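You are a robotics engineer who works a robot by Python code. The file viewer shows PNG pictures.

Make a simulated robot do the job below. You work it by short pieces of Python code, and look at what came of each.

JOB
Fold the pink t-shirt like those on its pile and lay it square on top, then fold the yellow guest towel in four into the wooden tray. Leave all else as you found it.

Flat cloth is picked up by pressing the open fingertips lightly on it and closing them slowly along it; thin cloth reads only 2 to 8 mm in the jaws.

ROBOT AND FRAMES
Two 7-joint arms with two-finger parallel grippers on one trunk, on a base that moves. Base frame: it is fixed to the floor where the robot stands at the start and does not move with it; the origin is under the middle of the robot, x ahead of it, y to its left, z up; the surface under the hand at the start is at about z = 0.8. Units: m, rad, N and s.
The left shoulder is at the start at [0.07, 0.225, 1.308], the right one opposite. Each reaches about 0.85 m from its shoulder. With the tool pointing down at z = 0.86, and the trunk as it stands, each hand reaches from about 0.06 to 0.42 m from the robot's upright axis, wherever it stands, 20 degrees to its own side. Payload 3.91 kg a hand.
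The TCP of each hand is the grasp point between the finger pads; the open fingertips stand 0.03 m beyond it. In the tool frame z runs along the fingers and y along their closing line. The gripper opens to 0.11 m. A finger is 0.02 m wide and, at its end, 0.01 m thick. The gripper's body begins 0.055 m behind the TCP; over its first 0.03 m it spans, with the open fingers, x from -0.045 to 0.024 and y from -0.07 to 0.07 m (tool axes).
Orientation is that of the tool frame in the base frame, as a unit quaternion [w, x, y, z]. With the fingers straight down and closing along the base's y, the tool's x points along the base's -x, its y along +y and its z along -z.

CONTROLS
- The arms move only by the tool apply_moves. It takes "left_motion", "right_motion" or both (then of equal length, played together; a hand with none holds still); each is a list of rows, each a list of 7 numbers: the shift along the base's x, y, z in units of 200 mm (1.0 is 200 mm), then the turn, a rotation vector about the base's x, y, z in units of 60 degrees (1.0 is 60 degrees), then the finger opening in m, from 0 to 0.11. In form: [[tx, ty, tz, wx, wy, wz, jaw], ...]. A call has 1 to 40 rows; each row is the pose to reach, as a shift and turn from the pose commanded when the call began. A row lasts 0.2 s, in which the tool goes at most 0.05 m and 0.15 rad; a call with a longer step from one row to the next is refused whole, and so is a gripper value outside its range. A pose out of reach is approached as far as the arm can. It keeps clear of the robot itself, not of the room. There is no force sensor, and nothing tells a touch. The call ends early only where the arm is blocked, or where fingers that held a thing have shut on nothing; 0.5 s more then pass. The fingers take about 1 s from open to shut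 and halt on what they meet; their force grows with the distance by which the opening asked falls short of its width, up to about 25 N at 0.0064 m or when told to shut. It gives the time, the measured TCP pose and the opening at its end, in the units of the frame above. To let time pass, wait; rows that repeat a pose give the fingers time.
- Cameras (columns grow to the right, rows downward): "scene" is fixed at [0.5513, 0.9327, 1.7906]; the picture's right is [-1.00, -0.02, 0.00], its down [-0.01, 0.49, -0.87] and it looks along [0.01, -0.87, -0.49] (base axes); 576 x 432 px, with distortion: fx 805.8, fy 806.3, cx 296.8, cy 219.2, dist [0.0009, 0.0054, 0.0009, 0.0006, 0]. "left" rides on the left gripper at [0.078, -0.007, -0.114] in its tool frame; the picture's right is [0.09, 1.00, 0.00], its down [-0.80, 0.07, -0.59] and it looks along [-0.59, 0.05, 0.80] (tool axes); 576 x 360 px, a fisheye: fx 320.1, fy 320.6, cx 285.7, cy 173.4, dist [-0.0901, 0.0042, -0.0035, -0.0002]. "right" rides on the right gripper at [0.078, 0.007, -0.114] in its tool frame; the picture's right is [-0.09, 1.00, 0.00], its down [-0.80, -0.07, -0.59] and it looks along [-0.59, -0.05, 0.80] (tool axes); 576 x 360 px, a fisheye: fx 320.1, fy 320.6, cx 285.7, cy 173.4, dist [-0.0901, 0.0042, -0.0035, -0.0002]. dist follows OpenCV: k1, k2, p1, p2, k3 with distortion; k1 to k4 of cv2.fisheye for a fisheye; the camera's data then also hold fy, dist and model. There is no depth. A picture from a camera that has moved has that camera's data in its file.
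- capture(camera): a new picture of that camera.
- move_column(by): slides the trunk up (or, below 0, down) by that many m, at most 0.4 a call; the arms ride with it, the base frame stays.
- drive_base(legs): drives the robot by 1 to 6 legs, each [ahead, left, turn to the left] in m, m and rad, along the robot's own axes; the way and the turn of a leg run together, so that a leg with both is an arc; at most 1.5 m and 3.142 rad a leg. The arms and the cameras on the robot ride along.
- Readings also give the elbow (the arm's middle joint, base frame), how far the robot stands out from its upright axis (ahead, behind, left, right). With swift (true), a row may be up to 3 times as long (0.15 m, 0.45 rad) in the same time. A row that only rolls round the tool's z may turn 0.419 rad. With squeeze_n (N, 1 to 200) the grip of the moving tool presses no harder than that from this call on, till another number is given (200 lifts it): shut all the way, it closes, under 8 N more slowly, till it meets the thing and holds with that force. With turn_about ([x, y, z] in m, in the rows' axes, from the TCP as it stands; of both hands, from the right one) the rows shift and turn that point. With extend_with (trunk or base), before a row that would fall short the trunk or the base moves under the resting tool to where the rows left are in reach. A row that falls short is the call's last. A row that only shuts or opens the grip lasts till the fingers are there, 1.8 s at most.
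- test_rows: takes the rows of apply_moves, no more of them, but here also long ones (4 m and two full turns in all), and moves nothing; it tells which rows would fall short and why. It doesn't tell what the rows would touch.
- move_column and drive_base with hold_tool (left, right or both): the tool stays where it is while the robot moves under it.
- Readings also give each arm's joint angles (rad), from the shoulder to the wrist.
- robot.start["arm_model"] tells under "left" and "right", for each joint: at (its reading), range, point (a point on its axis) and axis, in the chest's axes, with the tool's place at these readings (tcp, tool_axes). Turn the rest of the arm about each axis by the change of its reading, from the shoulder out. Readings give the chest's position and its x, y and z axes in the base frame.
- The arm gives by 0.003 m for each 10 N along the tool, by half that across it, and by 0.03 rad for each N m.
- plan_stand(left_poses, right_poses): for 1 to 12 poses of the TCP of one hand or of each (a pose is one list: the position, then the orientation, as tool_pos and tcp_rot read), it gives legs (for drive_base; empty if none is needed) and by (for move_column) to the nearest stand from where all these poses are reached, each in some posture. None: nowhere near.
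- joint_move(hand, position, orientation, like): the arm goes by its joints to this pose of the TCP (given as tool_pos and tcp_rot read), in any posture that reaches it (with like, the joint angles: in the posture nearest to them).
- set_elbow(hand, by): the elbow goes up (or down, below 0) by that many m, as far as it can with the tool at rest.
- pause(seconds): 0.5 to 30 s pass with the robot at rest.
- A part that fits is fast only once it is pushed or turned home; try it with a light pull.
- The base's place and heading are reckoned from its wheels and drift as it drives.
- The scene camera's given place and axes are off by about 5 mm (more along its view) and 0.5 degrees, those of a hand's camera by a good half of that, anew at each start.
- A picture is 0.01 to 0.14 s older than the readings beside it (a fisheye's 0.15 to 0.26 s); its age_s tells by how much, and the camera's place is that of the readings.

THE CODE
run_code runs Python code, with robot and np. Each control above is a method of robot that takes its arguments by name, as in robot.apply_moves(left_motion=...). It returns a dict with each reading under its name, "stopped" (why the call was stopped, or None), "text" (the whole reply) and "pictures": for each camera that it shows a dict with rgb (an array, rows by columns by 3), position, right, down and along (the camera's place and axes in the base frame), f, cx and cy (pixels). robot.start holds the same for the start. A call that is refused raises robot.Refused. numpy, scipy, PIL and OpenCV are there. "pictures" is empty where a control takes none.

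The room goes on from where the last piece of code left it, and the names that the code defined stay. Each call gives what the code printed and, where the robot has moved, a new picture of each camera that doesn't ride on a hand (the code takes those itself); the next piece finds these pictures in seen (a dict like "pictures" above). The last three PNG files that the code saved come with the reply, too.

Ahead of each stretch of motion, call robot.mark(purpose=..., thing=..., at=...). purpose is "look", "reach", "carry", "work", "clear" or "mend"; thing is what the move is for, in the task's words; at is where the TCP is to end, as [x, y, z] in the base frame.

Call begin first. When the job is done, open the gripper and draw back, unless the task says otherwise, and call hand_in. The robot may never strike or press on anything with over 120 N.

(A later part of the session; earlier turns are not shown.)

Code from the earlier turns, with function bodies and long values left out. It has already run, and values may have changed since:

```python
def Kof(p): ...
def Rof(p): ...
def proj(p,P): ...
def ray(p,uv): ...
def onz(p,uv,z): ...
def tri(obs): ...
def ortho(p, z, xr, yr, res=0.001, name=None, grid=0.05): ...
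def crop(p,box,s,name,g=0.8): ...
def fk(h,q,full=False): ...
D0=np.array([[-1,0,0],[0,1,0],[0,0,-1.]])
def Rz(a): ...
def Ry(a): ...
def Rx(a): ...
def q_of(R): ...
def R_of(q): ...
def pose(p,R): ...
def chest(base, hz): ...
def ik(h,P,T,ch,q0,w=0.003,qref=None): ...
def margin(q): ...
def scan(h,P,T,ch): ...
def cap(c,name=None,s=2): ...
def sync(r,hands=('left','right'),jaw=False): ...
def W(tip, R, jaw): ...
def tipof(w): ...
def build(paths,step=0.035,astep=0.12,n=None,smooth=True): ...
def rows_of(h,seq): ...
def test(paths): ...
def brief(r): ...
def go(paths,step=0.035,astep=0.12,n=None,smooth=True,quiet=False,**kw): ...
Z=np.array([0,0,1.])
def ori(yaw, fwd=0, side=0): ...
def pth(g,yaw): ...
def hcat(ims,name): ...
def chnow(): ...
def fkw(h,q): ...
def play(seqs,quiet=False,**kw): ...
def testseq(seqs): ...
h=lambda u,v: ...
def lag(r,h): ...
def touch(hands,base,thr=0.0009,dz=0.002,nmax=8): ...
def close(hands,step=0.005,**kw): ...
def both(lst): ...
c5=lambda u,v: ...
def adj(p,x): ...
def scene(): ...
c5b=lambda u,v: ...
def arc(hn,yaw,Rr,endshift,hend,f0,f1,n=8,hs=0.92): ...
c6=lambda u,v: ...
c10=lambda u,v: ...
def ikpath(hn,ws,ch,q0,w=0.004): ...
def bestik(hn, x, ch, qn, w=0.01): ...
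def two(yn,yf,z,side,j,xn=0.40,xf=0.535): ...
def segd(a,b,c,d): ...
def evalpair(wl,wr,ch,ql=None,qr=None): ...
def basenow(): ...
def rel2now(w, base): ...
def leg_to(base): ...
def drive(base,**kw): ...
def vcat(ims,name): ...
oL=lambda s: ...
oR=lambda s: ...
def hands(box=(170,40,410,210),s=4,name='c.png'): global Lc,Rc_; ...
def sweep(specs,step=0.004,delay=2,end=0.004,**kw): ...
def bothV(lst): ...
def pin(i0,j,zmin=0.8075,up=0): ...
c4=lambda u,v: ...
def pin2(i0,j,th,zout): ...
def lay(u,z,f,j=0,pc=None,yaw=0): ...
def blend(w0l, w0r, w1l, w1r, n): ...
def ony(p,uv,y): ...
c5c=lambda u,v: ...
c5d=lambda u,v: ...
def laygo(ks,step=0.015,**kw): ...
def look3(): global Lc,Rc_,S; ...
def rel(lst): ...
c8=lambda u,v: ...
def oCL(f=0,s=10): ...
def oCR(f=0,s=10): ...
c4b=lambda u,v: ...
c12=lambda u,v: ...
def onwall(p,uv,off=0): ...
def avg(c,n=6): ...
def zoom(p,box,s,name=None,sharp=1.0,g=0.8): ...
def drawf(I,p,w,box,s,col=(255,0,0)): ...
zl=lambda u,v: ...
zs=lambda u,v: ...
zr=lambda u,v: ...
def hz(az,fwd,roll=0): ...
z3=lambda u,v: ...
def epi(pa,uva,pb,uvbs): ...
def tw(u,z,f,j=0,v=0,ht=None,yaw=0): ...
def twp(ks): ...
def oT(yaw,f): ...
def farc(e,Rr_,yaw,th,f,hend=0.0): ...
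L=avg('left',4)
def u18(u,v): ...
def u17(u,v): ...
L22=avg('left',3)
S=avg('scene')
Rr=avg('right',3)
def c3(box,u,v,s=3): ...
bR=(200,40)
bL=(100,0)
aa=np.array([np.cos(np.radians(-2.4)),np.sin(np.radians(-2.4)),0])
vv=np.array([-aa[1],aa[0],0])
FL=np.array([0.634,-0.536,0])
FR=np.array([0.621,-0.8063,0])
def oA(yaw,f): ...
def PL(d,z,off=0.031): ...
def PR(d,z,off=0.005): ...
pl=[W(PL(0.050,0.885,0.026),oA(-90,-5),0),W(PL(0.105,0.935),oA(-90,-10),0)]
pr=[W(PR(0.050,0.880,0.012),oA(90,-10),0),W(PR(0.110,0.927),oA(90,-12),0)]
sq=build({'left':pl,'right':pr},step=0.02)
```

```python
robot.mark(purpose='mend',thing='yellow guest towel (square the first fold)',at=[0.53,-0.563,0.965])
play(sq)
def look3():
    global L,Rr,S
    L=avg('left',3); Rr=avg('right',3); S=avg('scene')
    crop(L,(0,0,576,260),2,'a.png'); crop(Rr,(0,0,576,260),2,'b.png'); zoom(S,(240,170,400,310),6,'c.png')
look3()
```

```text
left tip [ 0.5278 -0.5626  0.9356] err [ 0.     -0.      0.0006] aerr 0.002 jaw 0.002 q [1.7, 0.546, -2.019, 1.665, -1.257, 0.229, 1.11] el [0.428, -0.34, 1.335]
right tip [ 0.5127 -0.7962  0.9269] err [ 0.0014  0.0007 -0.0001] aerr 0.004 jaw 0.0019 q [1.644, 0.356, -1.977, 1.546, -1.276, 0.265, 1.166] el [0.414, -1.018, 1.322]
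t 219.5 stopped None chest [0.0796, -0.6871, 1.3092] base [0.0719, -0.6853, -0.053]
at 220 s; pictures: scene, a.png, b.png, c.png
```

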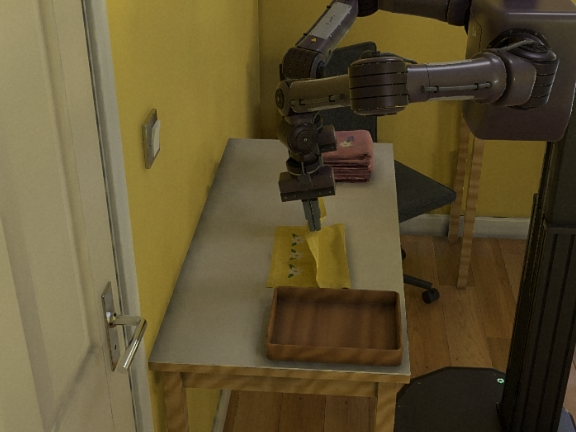

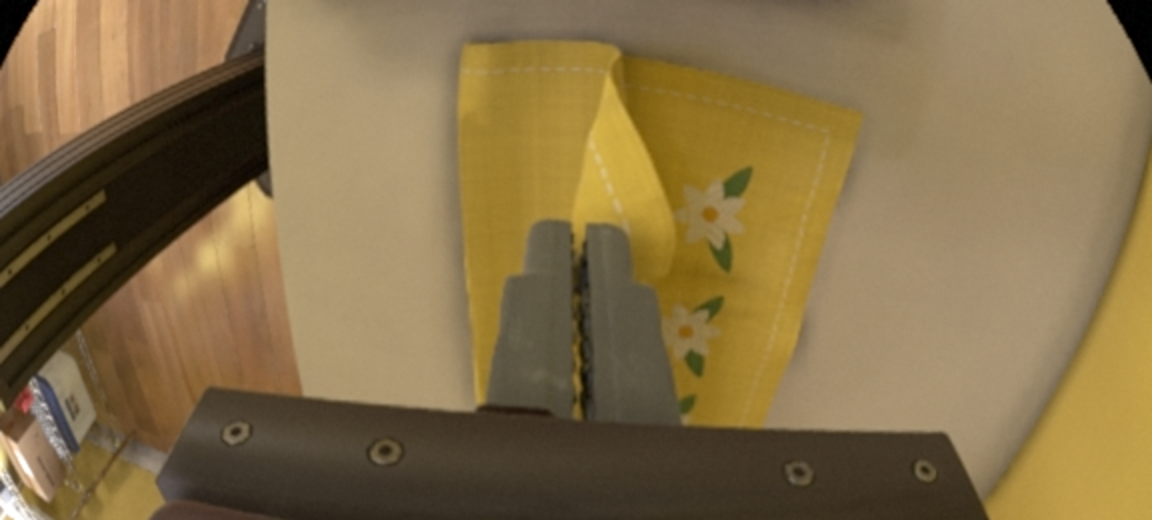

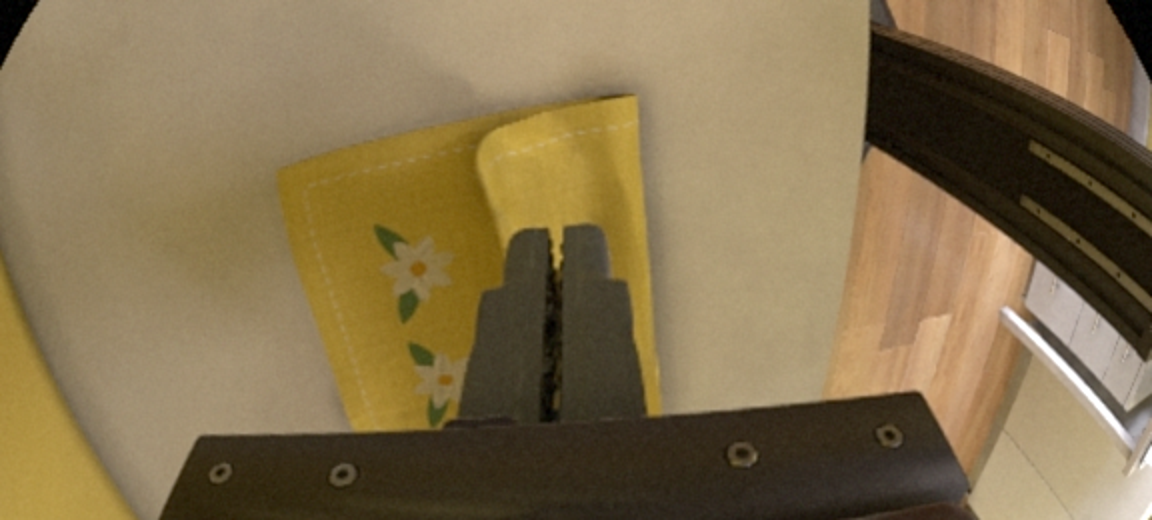

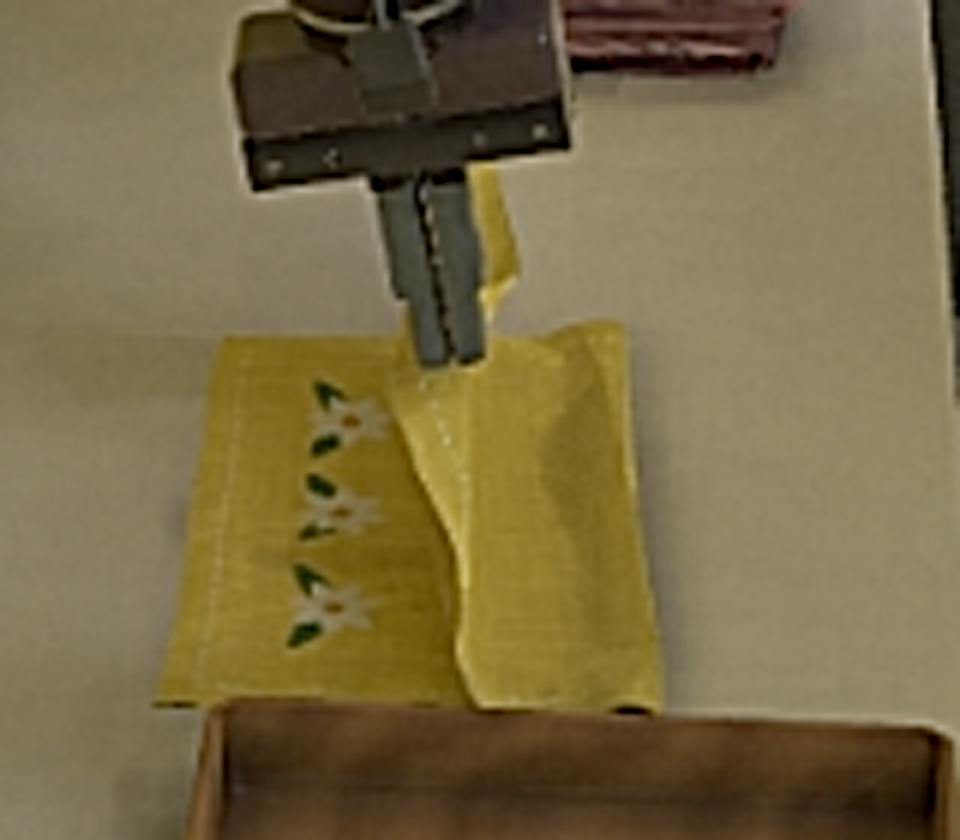

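```python
def o(p,u,v,z): return onz(p,h(u,v),z)[0].round(4)
print('L far corner',o(L,862,113,.802),'fold',o(L,463,44,.808),o(L,458,160,.806),o(L,475,400,.806),'bend',o(L,600,42,.806),o(L,622,55,.802))
print('R far corner',o(Rr,278,170,.802),'fold',o(Rr,637,97,.808),o(Rr,660,400,.806),'bend',o(Rr,540,113,.81))
zoom(L,(220,10,380,190),6,'a.png'); zoom(Rr,(220,30,340,160),7,'b.png')
sc=lambda u,v:(240+(u+.5)/6-.5,170+(v+.5)/6-.5)
print(tri([(L,h(594,142)),(S,sc(467,485))]))
print(tri([(L,h(672,240)),(S,sc(385,390))]))
```

```text
L far corner [ 0.6354 -0.5367  0.802 ] fold [ 0.4561 -0.527   0.808 ] [ 0.4527 -0.5851  0.806 ] [ 0.4563 -0.7327  0.806 ] bend [ 0.5165 -0.5235  0.806 ] [ 0.5259 -0.5292  0.802 ]
R far corner [ 0.6183 -0.8066  0.802 ] fold [ 0.4583 -0.8033  0.808 ] [ 0.4582 -0.6283  0.806 ] bend [ 0.5013 -0.8038  0.81  ]
(array([ 0.52475565, -0.54484441,  0.88794575]), [0.0022, 0.0022])
(array([ 0.55311036, -0.56085149,  0.91758322]), [0.001, 0.001])
at 220 s; pictures: a.png, b.png
```

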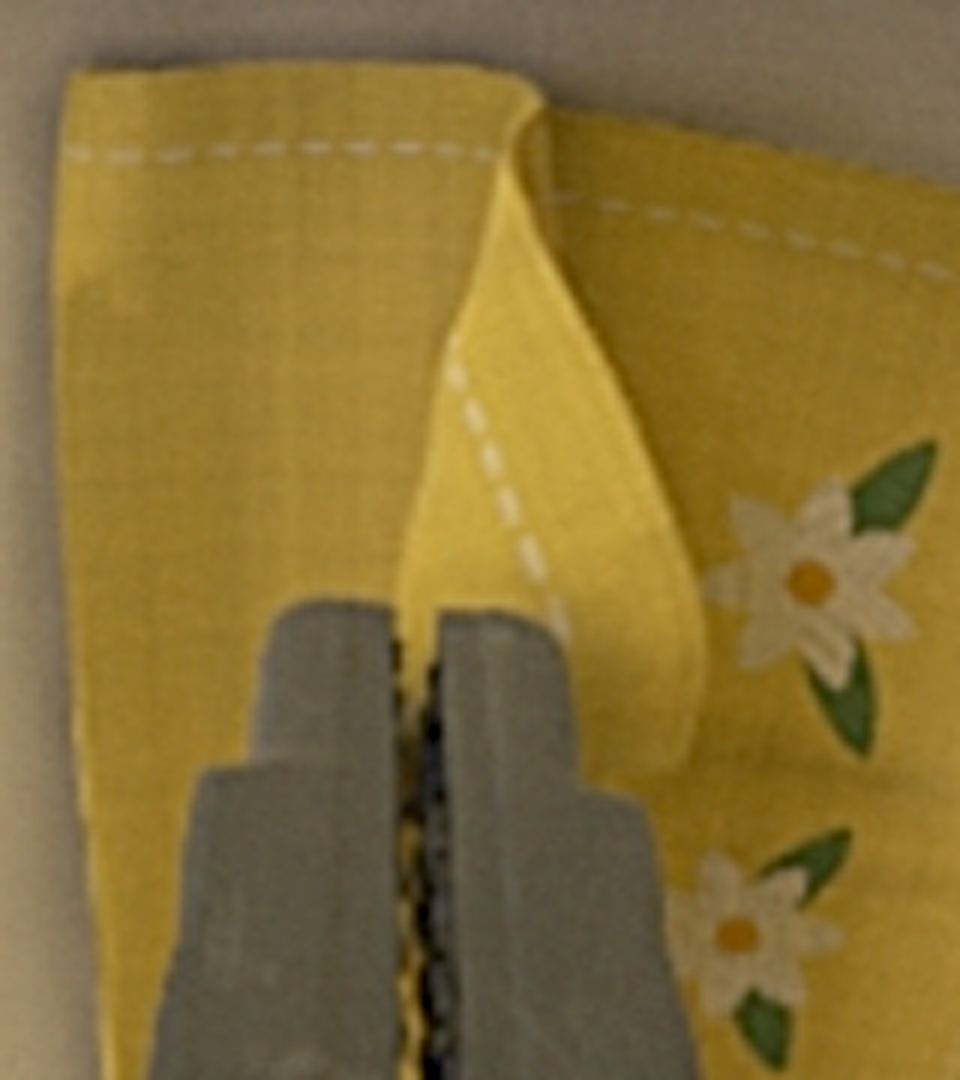

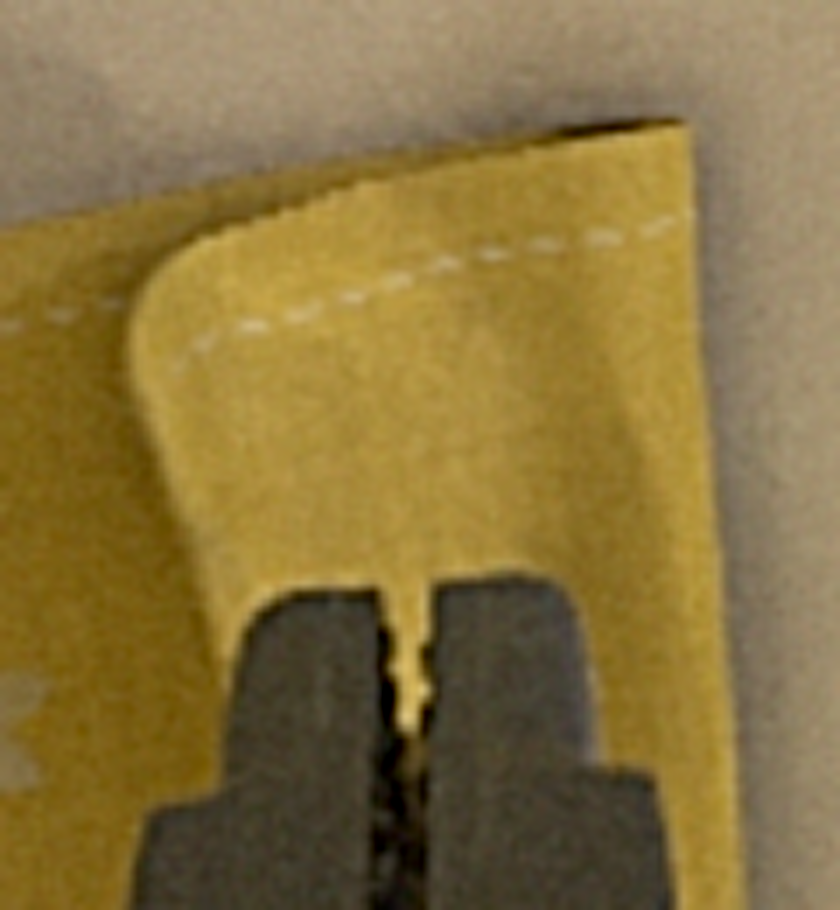

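```python
FL=np.array([0.6345,-0.5365,0]); FR=np.array([0.620,-0.8065,0])
pl=[W(PL(0.155,0.957,0.033),oA(-90,-5),0),W(PL(0.205,0.955,0.033),oA(-90,0),0)]
pr=[W(PR(0.155,0.948),oA(90,-5),0),W(PR(0.205,0.944),oA(90,0),0)]
sq=build({'left':pl,'right':pr},step=0.02); t=testseq(sq); print(t)
if t.startswith('every'):
    robot.mark(purpose='mend',thing='yellow guest towel (square the first fold)',at=[0.428,-0.561,0.985])
    play(sq); look3()
```

```text
every row is in reach
left tip [ 0.4281 -0.56    0.9548] err [-0.0002  0.001  -0.0002] aerr 0.005 jaw 0.002 q [1.731, 0.742, -1.983, 2.224, -1.255, -0.091, 1.454] el [0.398, -0.2901, 1.34]
right tip [ 0.416  -0.7914  0.9437] err [ 0.0007  0.0016 -0.0003] aerr 0.006 jaw 0.0019 q [1.721, 0.496, -1.993, 2.126, -1.208, -0.068, 1.581] el [0.396, -1.056, 1.343]
t 221.5 stopped None chest [0.0788, -0.6864, 1.3104] base [0.0719, -0.6853, -0.053]
at 222 s; pictures: scene, a.png, b.png, c.png
```

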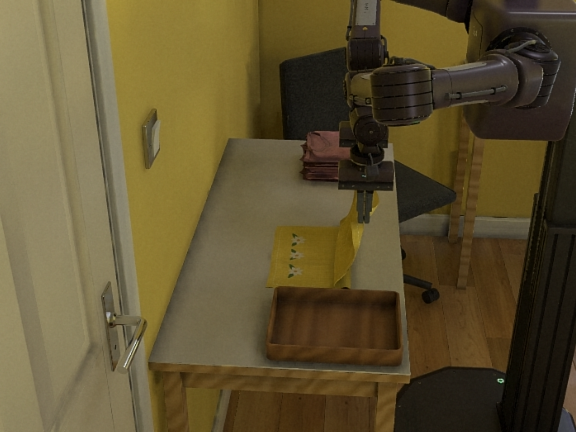

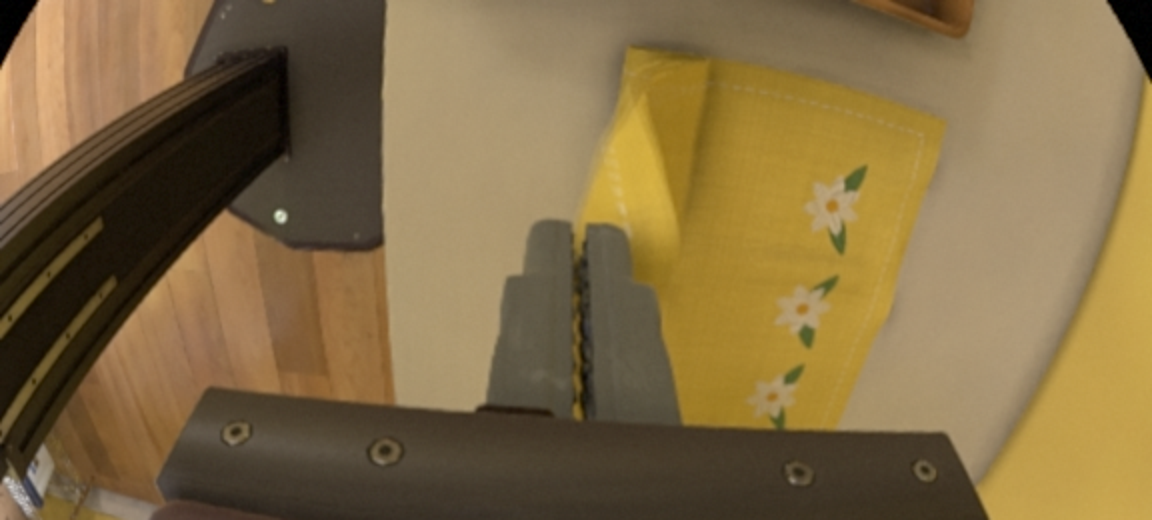

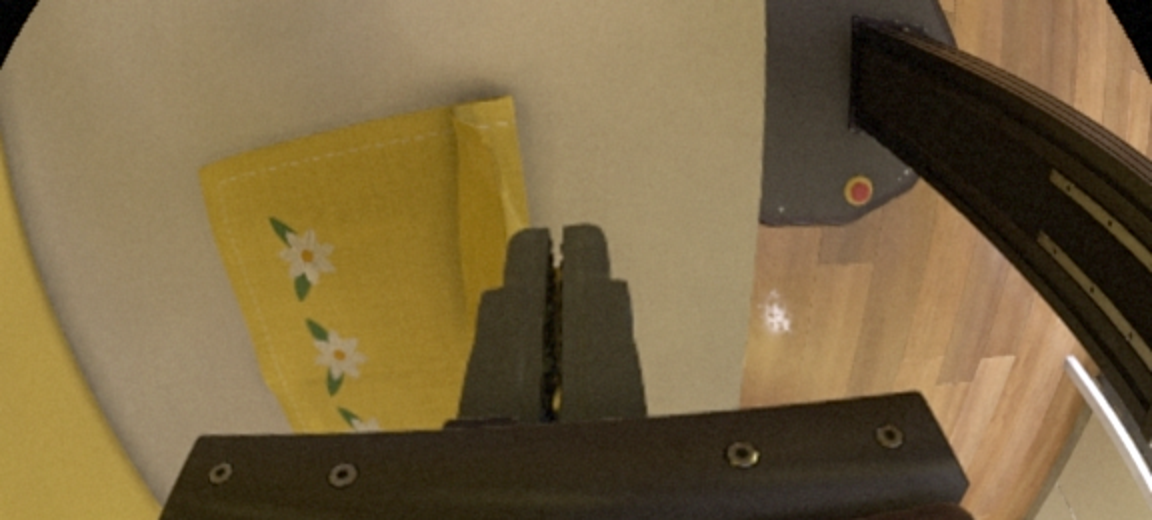

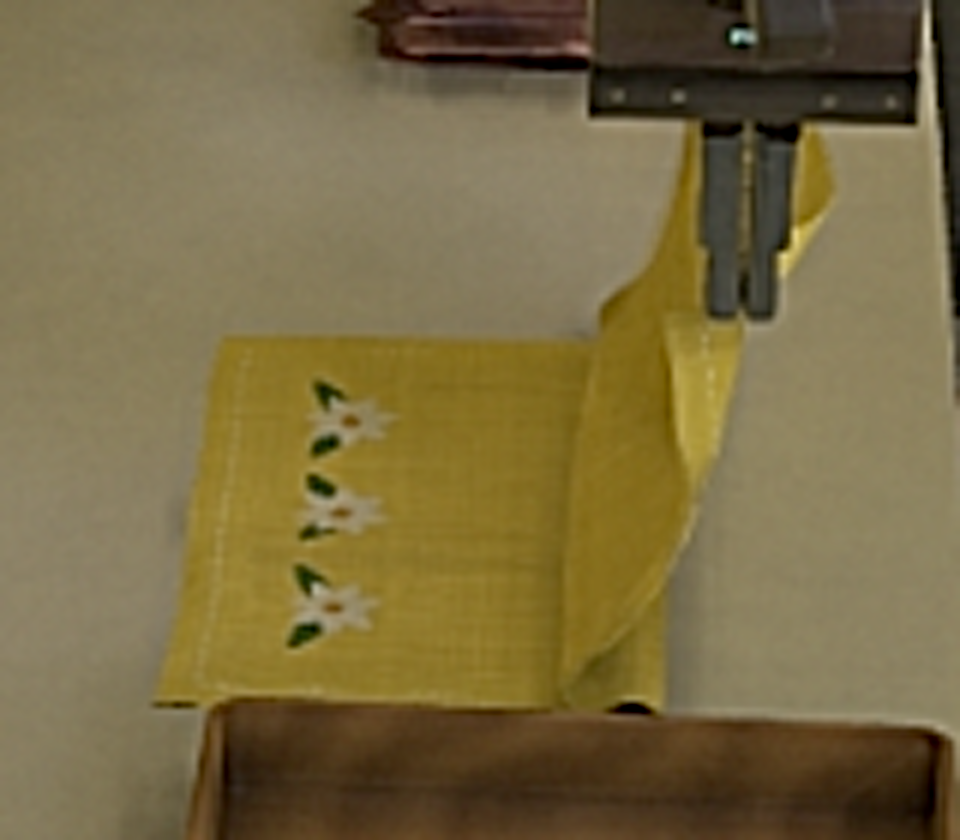

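```python
zoom(L,(270,10,390,160),7,'a.png'); zoom(Rr,(200,30,320,170),7,'b.png'); zoom(S,(315,180,390,295),9,'c.png')
print('L fold',o(L,627,47,.808),'bend',o(L,710,58,.812),o(L,710,58,.82))
print('R fold',o(Rr,512,97,.808),'bend',o(Rr,454,107,.812),o(Rr,454,107,.83))
print(onz(S,sc(560,700),.812),onz(S,sc(662,705),.808))
print(L['position'],Rr['position'])
```

```text
L fold [ 0.4525 -0.5263  0.808 ] bend [ 0.4904 -0.527   0.812 ] [ 0.4886 -0.5257  0.82  ]
R fold [ 0.4417 -0.8054  0.808 ] bend [ 0.4676 -0.8063  0.812 ] [ 0.4637 -0.8103  0.83  ]
[[ 0.48793838 -0.52320696  0.812     ]] [[ 0.45110164 -0.52691382  0.808     ]]
[ 0.4256 -0.4809  1.0977] [ 0.4076 -0.8687  1.0878]
at 222 s; pictures: a.png, b.png, c.png
```

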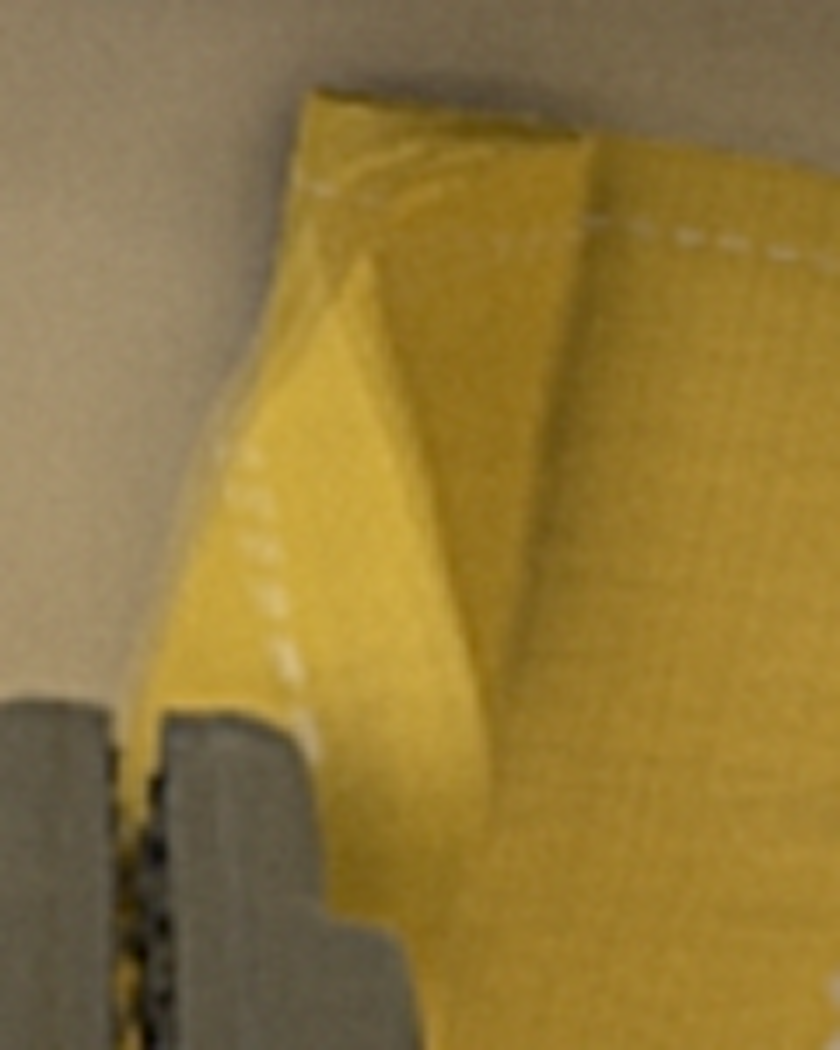

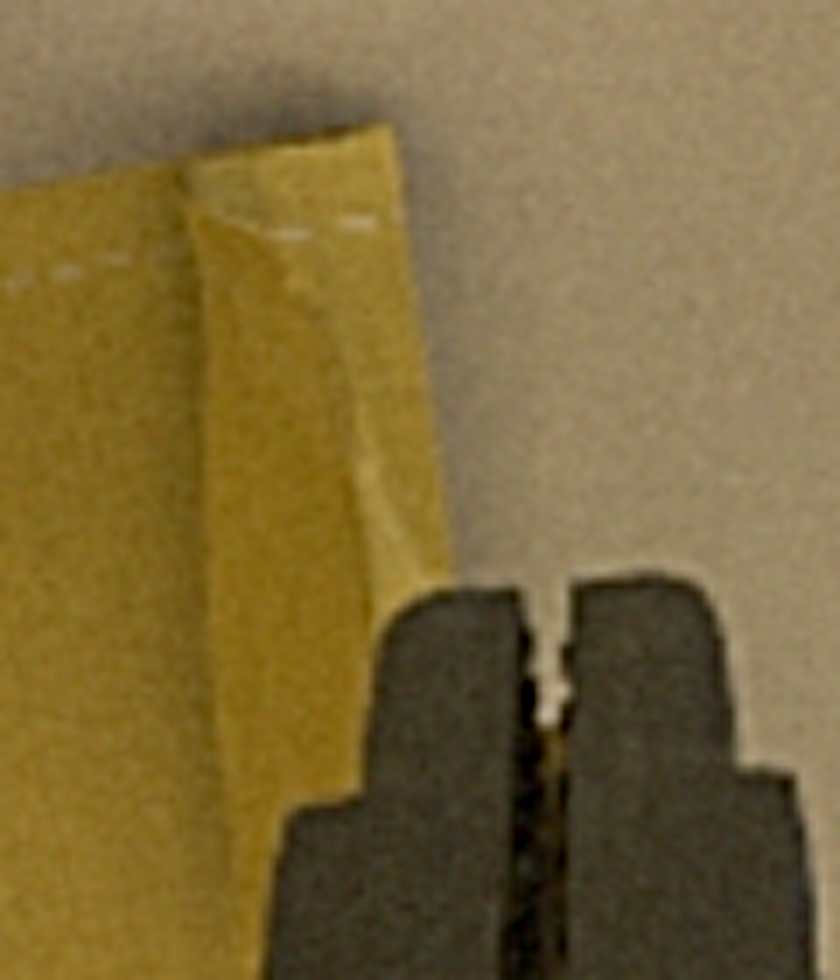

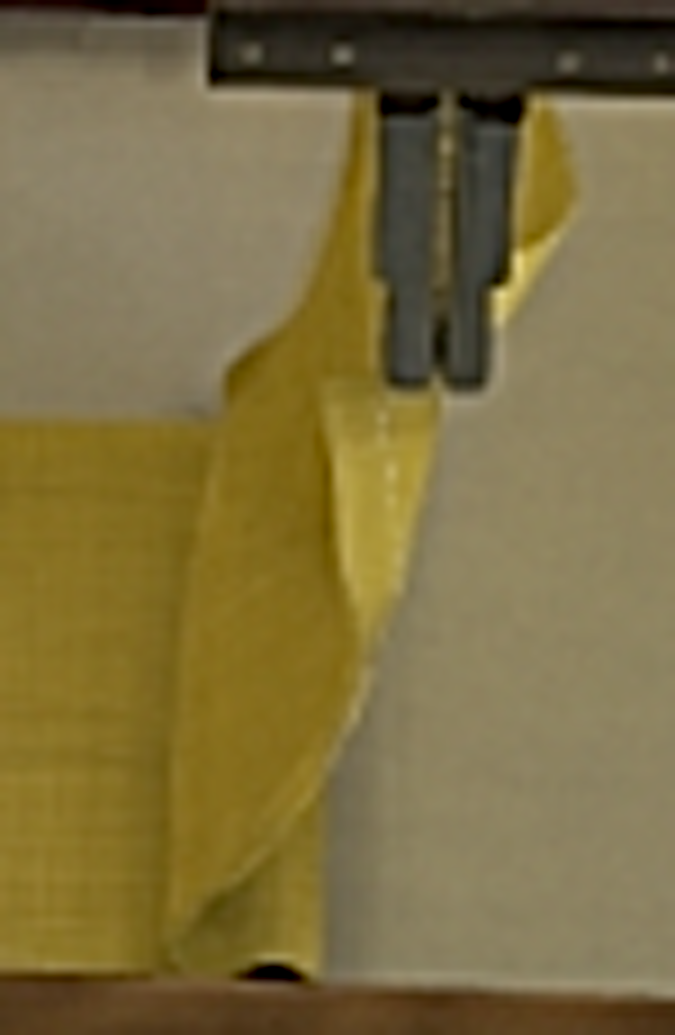

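```python
pl=[W(PL(0.11,0.940,0.033),oA(-90,-6),0),W(PL(0.045,0.885,0.032),oA(-90,-5),0),W(PL(0.018,0.842,0.032),oA(-90,0),0)]
pr=[W(PR(0.12,0.925),oA(90,-8),0),W(PR(0.06,0.875),oA(90,-12),0),W(PR(0.034,0.836),oA(90,-12),0)]
sq=build({'left':pl,'right':pr},step=0.025); t=testseq(sq); print(t)
if t.startswith('every'):
    robot.mark(purpose='work',thing='yellow guest towel (first fold)',at=[0.615,-0.568,0.872])
    play(sq); look3()
```

```text
every row is in reach
left tip [ 0.6156 -0.5674  0.8412] err [ 0.0003  0.0005 -0.0008] aerr 0.007 jaw 0.002 q [1.517, 0.391, -2.103, 1.3, -1.014, 0.089, 0.965] el [0.444, -0.383, 1.285]
right tip [ 0.5882 -0.7999  0.8355] err [ 0.0019  0.0002 -0.0004] aerr 0.005 jaw 0.0019 q [1.47, 0.087, -2.166, 0.96, -1.131, 0.408, 0.927] el [0.429, -0.941, 1.269]
t 225.7 stopped None chest [0.0811, -0.6867, 1.3105] base [0.0719, -0.6853, -0.053]
at 226 s; pictures: scene, a.png, b.png, c.png
```

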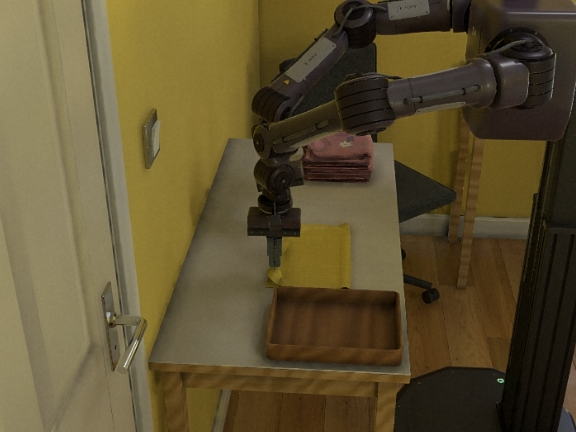

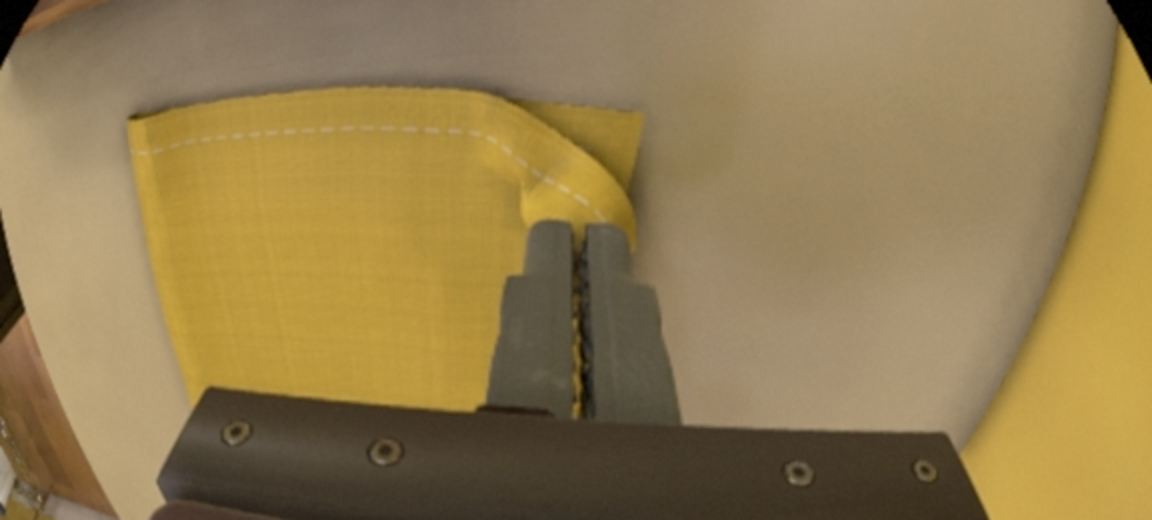

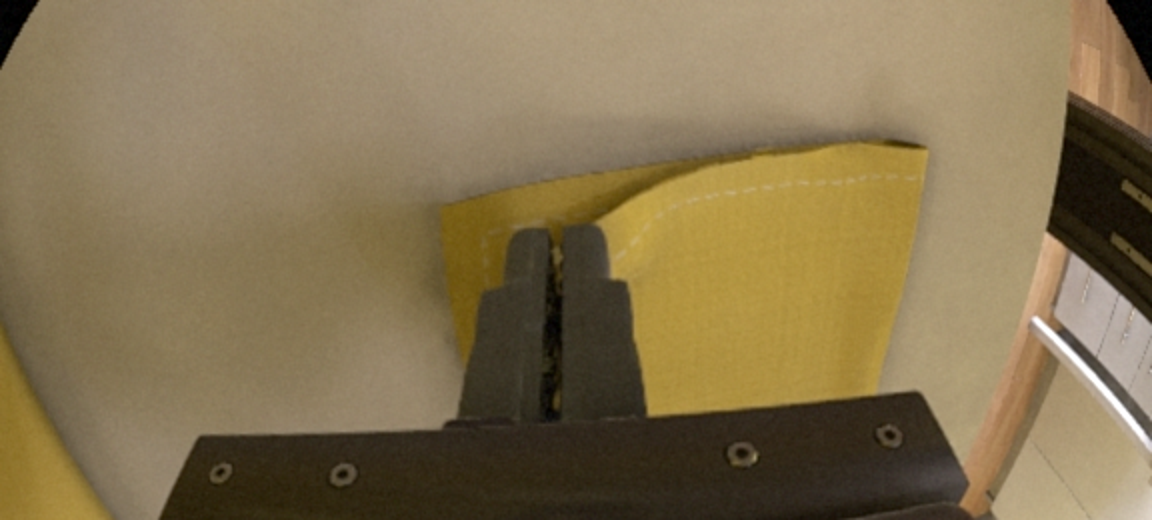

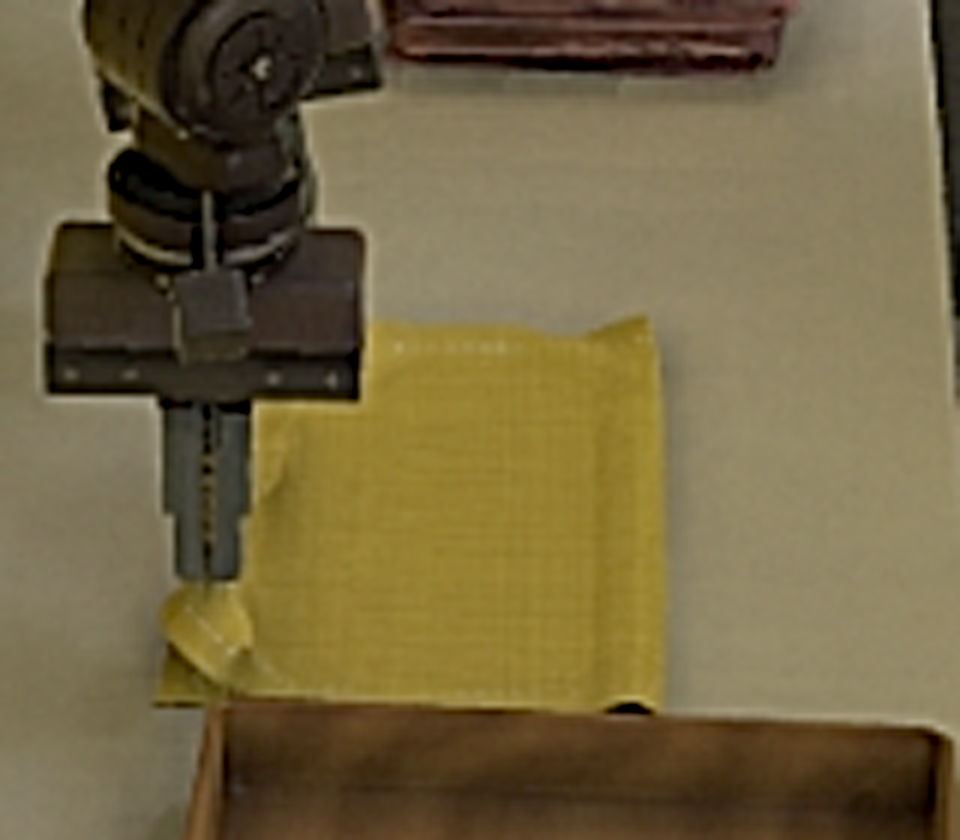

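```python
zoom(S,(255,225,315,295),13,'a.png'); zoom(L,(220,30,350,150),7,'b.png'); zoom(Rr,(205,70,375,210),6,'c.png')
print('L corner',o(L,644,113,.802),'fold',o(L,130,118,.808),'lift',o(L,490,93,.805),o(L,350,87,.805))
print('R corner',o(Rr,442,206,.802),'fold',o(Rr,927,149,.808),'lift',o(Rr,700,167,.806))
```

```text
L corner [ 0.6358 -0.537   0.802 ] fold [ 0.4594 -0.527   0.808 ] lift [ 0.5909 -0.532   0.805 ] [ 0.5482 -0.5286  0.805 ]
R corner [ 0.6195 -0.8081  0.802 ] fold [ 0.4463 -0.8031  0.808 ] lift [ 0.541  -0.8056  0.806 ]
at 226 s; pictures: a.png, b.png, c.png
```

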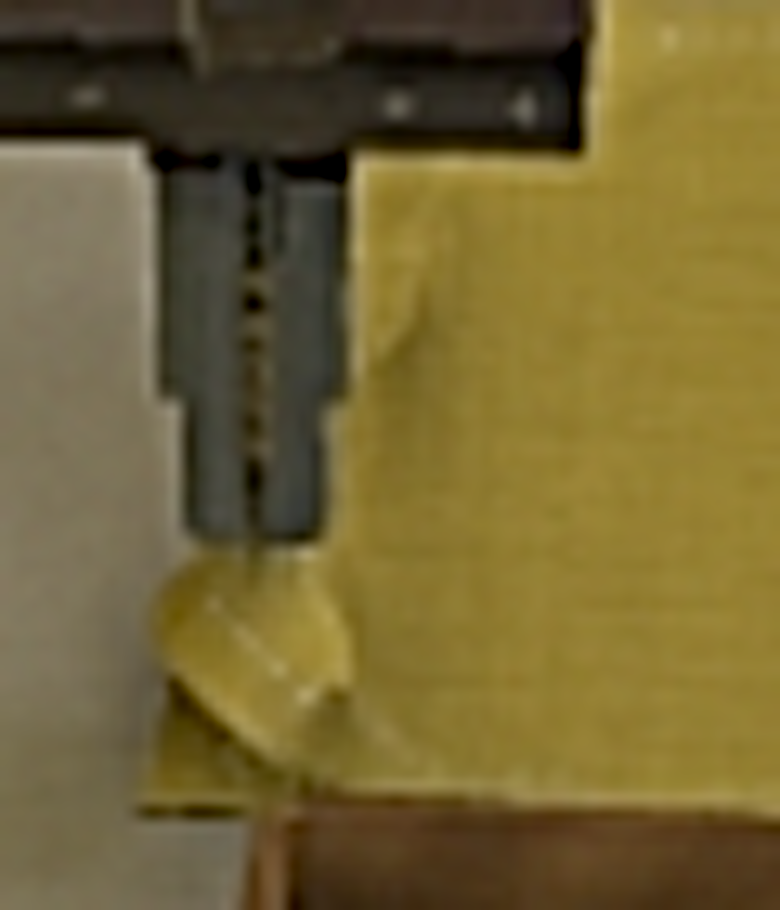

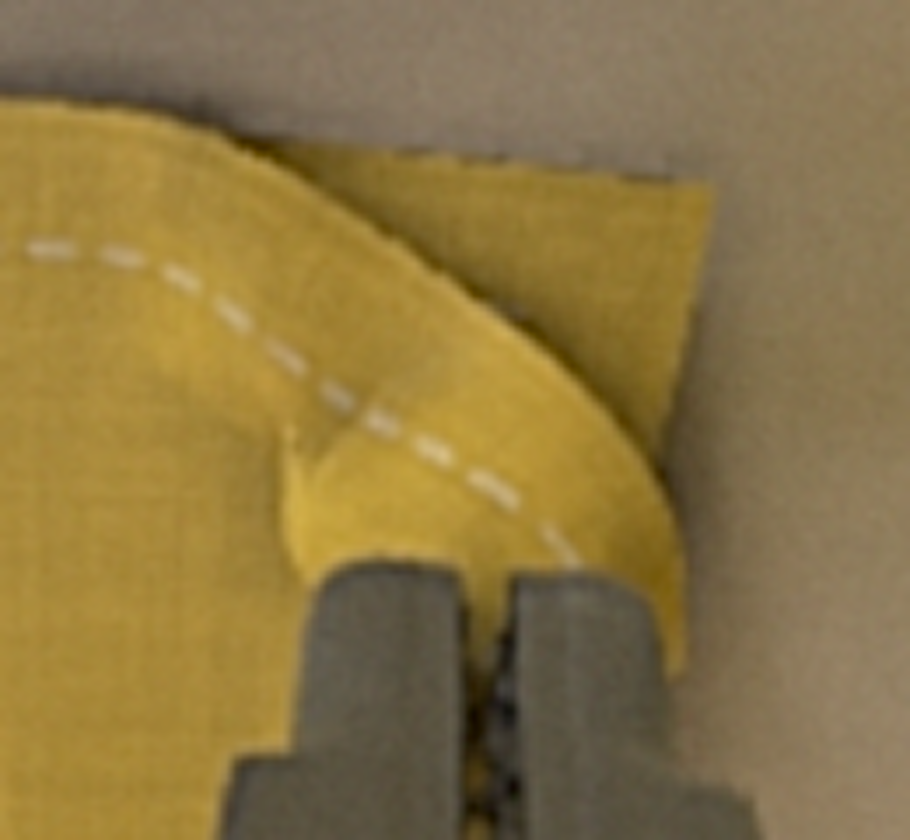

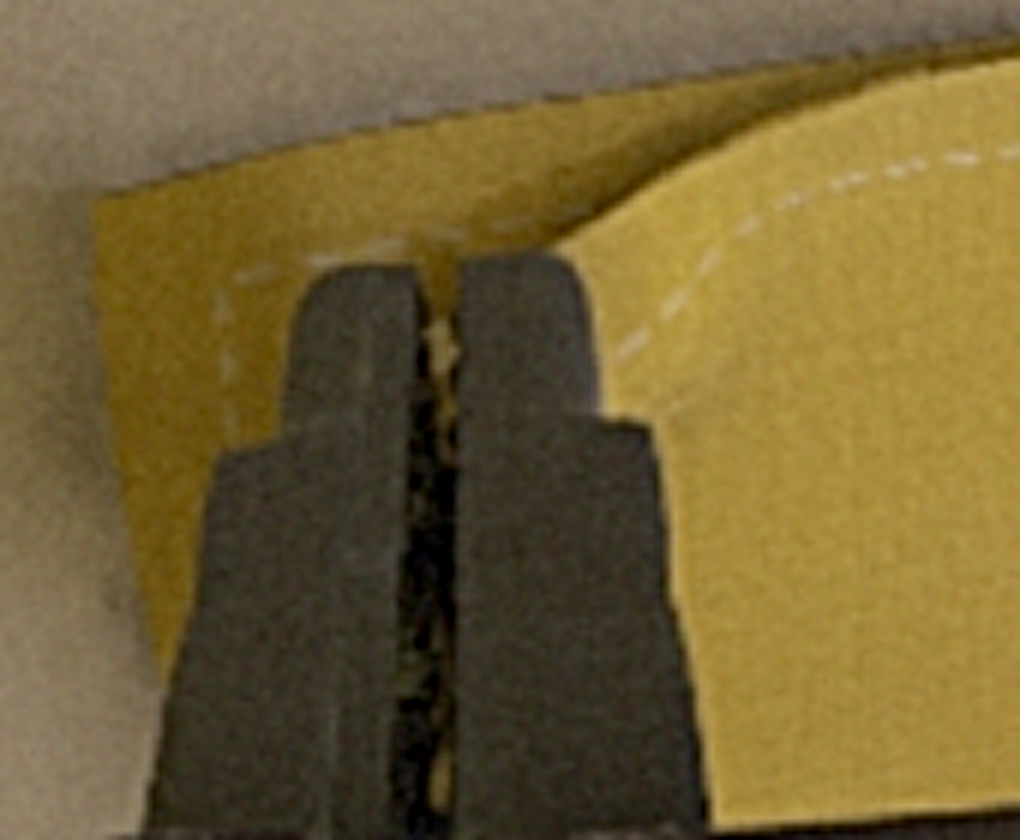

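```python
pl=[W(PL(0.009,0.830,0.026),oA(-70,-6),0)]
pr=[W(PR(0.023,0.814,0.003),oA(90,-14),0)]
sq=build({'left':pl,'right':pr},step=0.008); t=testseq(sq); print(t)
if t.startswith('every'):
    robot.mark(purpose='work',thing='yellow guest towel (first fold)',at=[0.625,-0.562,0.86])
    play(sq); look3()
    zoom(S,(255,215,325,295),11,'c.png')
```

```text
every row is in reach
left tip [ 0.6251 -0.5616  0.8298] err [ 0.0006  0.0005 -0.0002] aerr 0.004 jaw 0.002 q [1.433, 0.302, -2.042, 1.04, -1.127, 0.206, 1.154] el [0.447, -0.409, 1.262]
right tip [ 0.5993 -0.802   0.8134] err [ 0.002   0.0005 -0.0006] aerr 0.006 jaw 0.0019 q [1.393, -0.03, -2.25, 0.714, -1.131, 0.534, 0.838] el [0.425, -0.907, 1.245]
t 227.1 stopped None chest [0.0811, -0.6868, 1.3105] base [0.0719, -0.6853, -0.053]
at 227 s; pictures: scene, a.png, b.png, c.png
```

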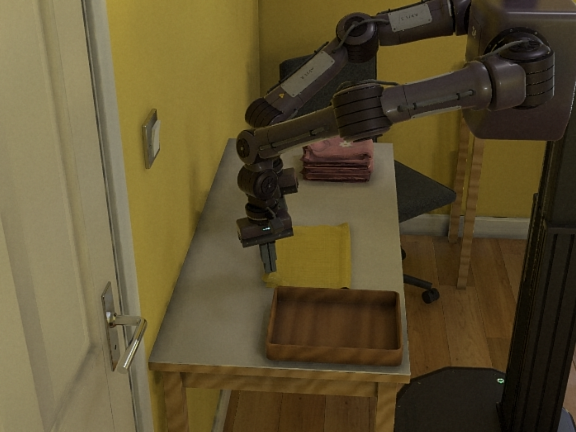

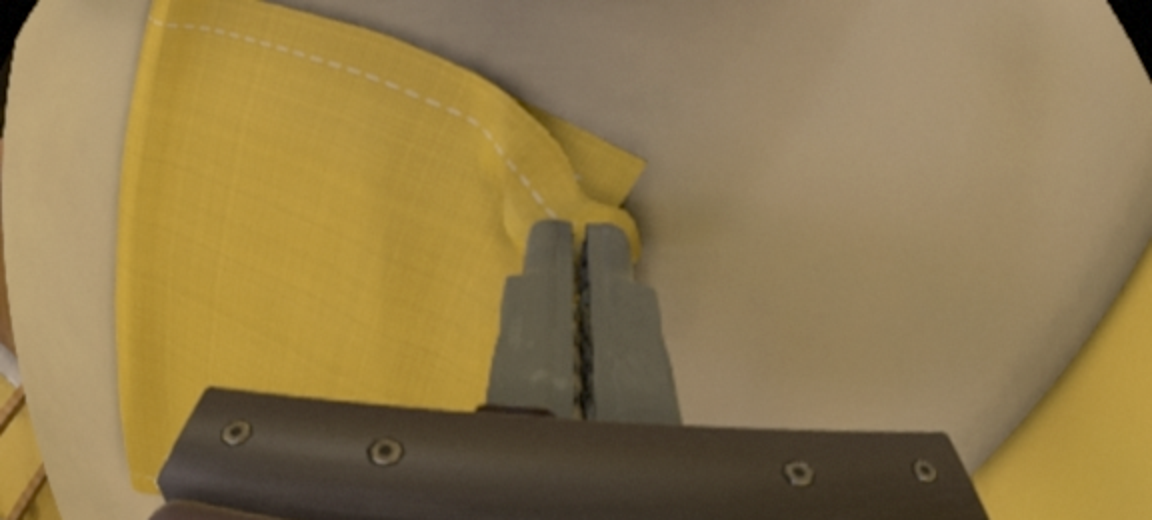

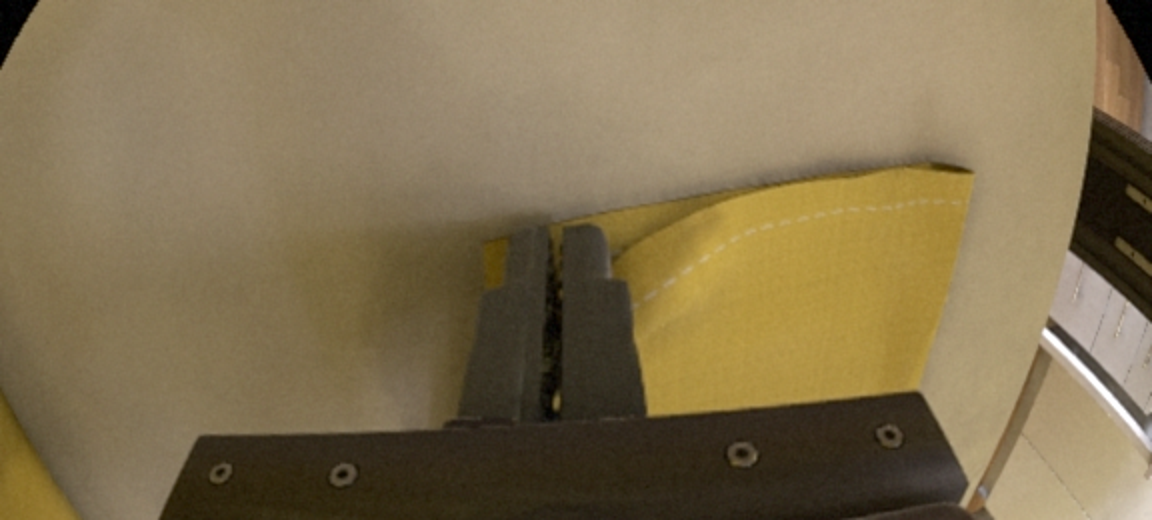

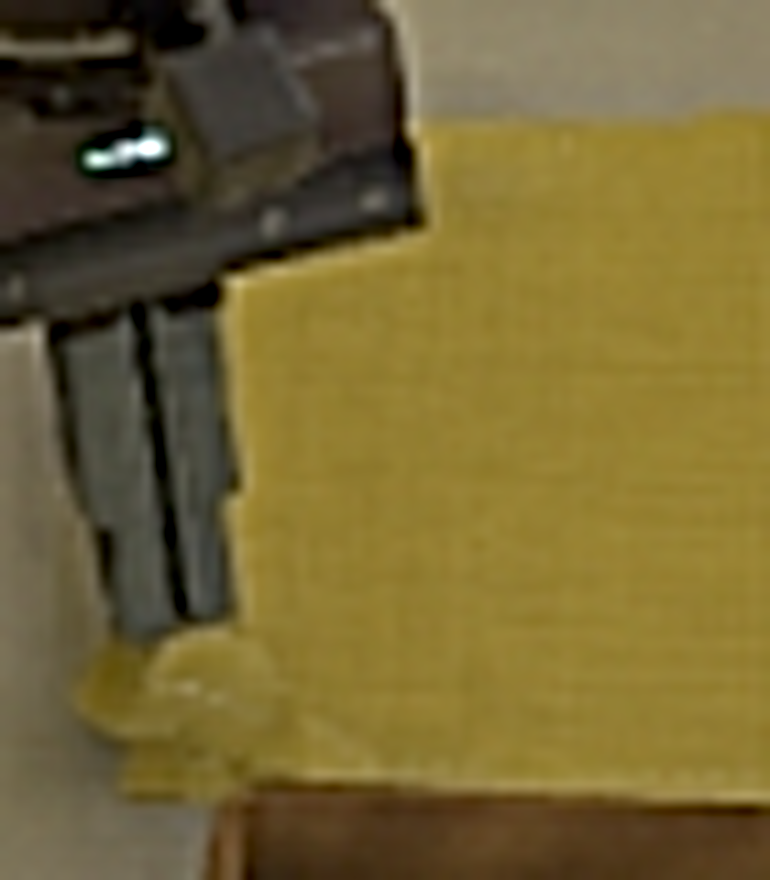

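```python
zoom(L,(230,40,350,150),8,'a.png',g=0.7); zoom(Rr,(225,80,385,210),6,'b.png',g=0.7)
```

```text
at 227 s; pictures: a.png, b.png
```

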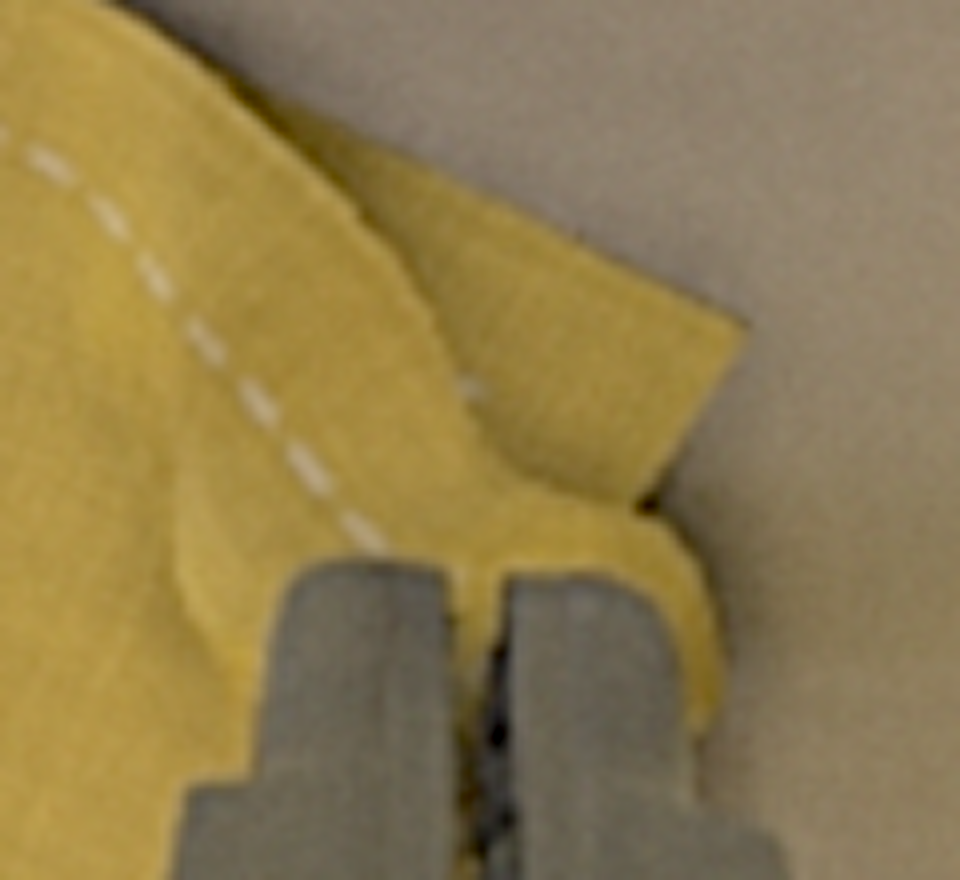

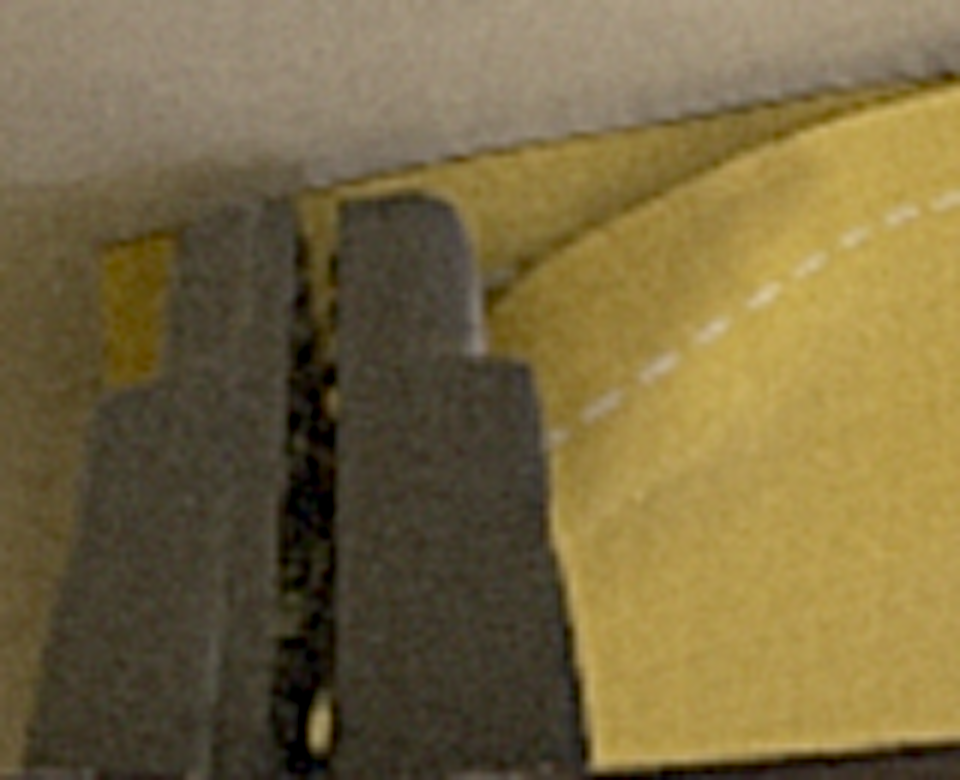

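```python
robot.mark(purpose='clear',thing='yellow guest towel (first fold)',at=[0.61,-0.56,0.93])
oL1=oA(-85,-3); oR1=oA(90,-14)
pl=[W(PL(0.015,0.843,0.028),oL1,0),W(PL(0.015,0.843,0.028),oL1,0.03),W(PL(0.015,0.845,0.028),oL1,0.03),W(PL(0.025,0.90,0.028),oA(-90,0),0.04)]
pr=[W(PR(0.024,0.818,0.003),oR1,0),W(PR(0.024,0.818,0.003),oR1,0.03),W(PR(0.024,0.820,0.003),oR1,0.03),W(PR(0.03,0.90,0.003),oA(90,0),0.04)]
sq=build({'left':pl,'right':pr},step=0.025,n=[3,2,2,None]); t=testseq(sq); print(t)
if t.startswith('every'):
    play(sq); look3()
    zoom(S,(255,205,365,295),9,'c.png')
```

```text
every row is in reach
left tip [ 0.6085 -0.5632  0.8996] err [ 0.0003  0.0002 -0.0004] aerr 0.005 jaw 0.041 q [1.625, 0.466, -2.049, 1.44, -1.124, 0.105, 0.997] el [0.438, -0.362, 1.317]
right tip [ 0.5913 -0.8024  0.9005] err [ 0.001  -0.0002  0.0005] aerr 0.003 jaw 0.0407 q [1.597, 0.316, -2.004, 1.388, -1.152, 0.093, 1.077] el [0.418, -1.007, 1.31]
t 231.0 stopped None chest [0.0805, -0.6869, 1.3109] base [0.0719, -0.6853, -0.053]
at 231 s; pictures: scene, a.png, b.png, c.png
```

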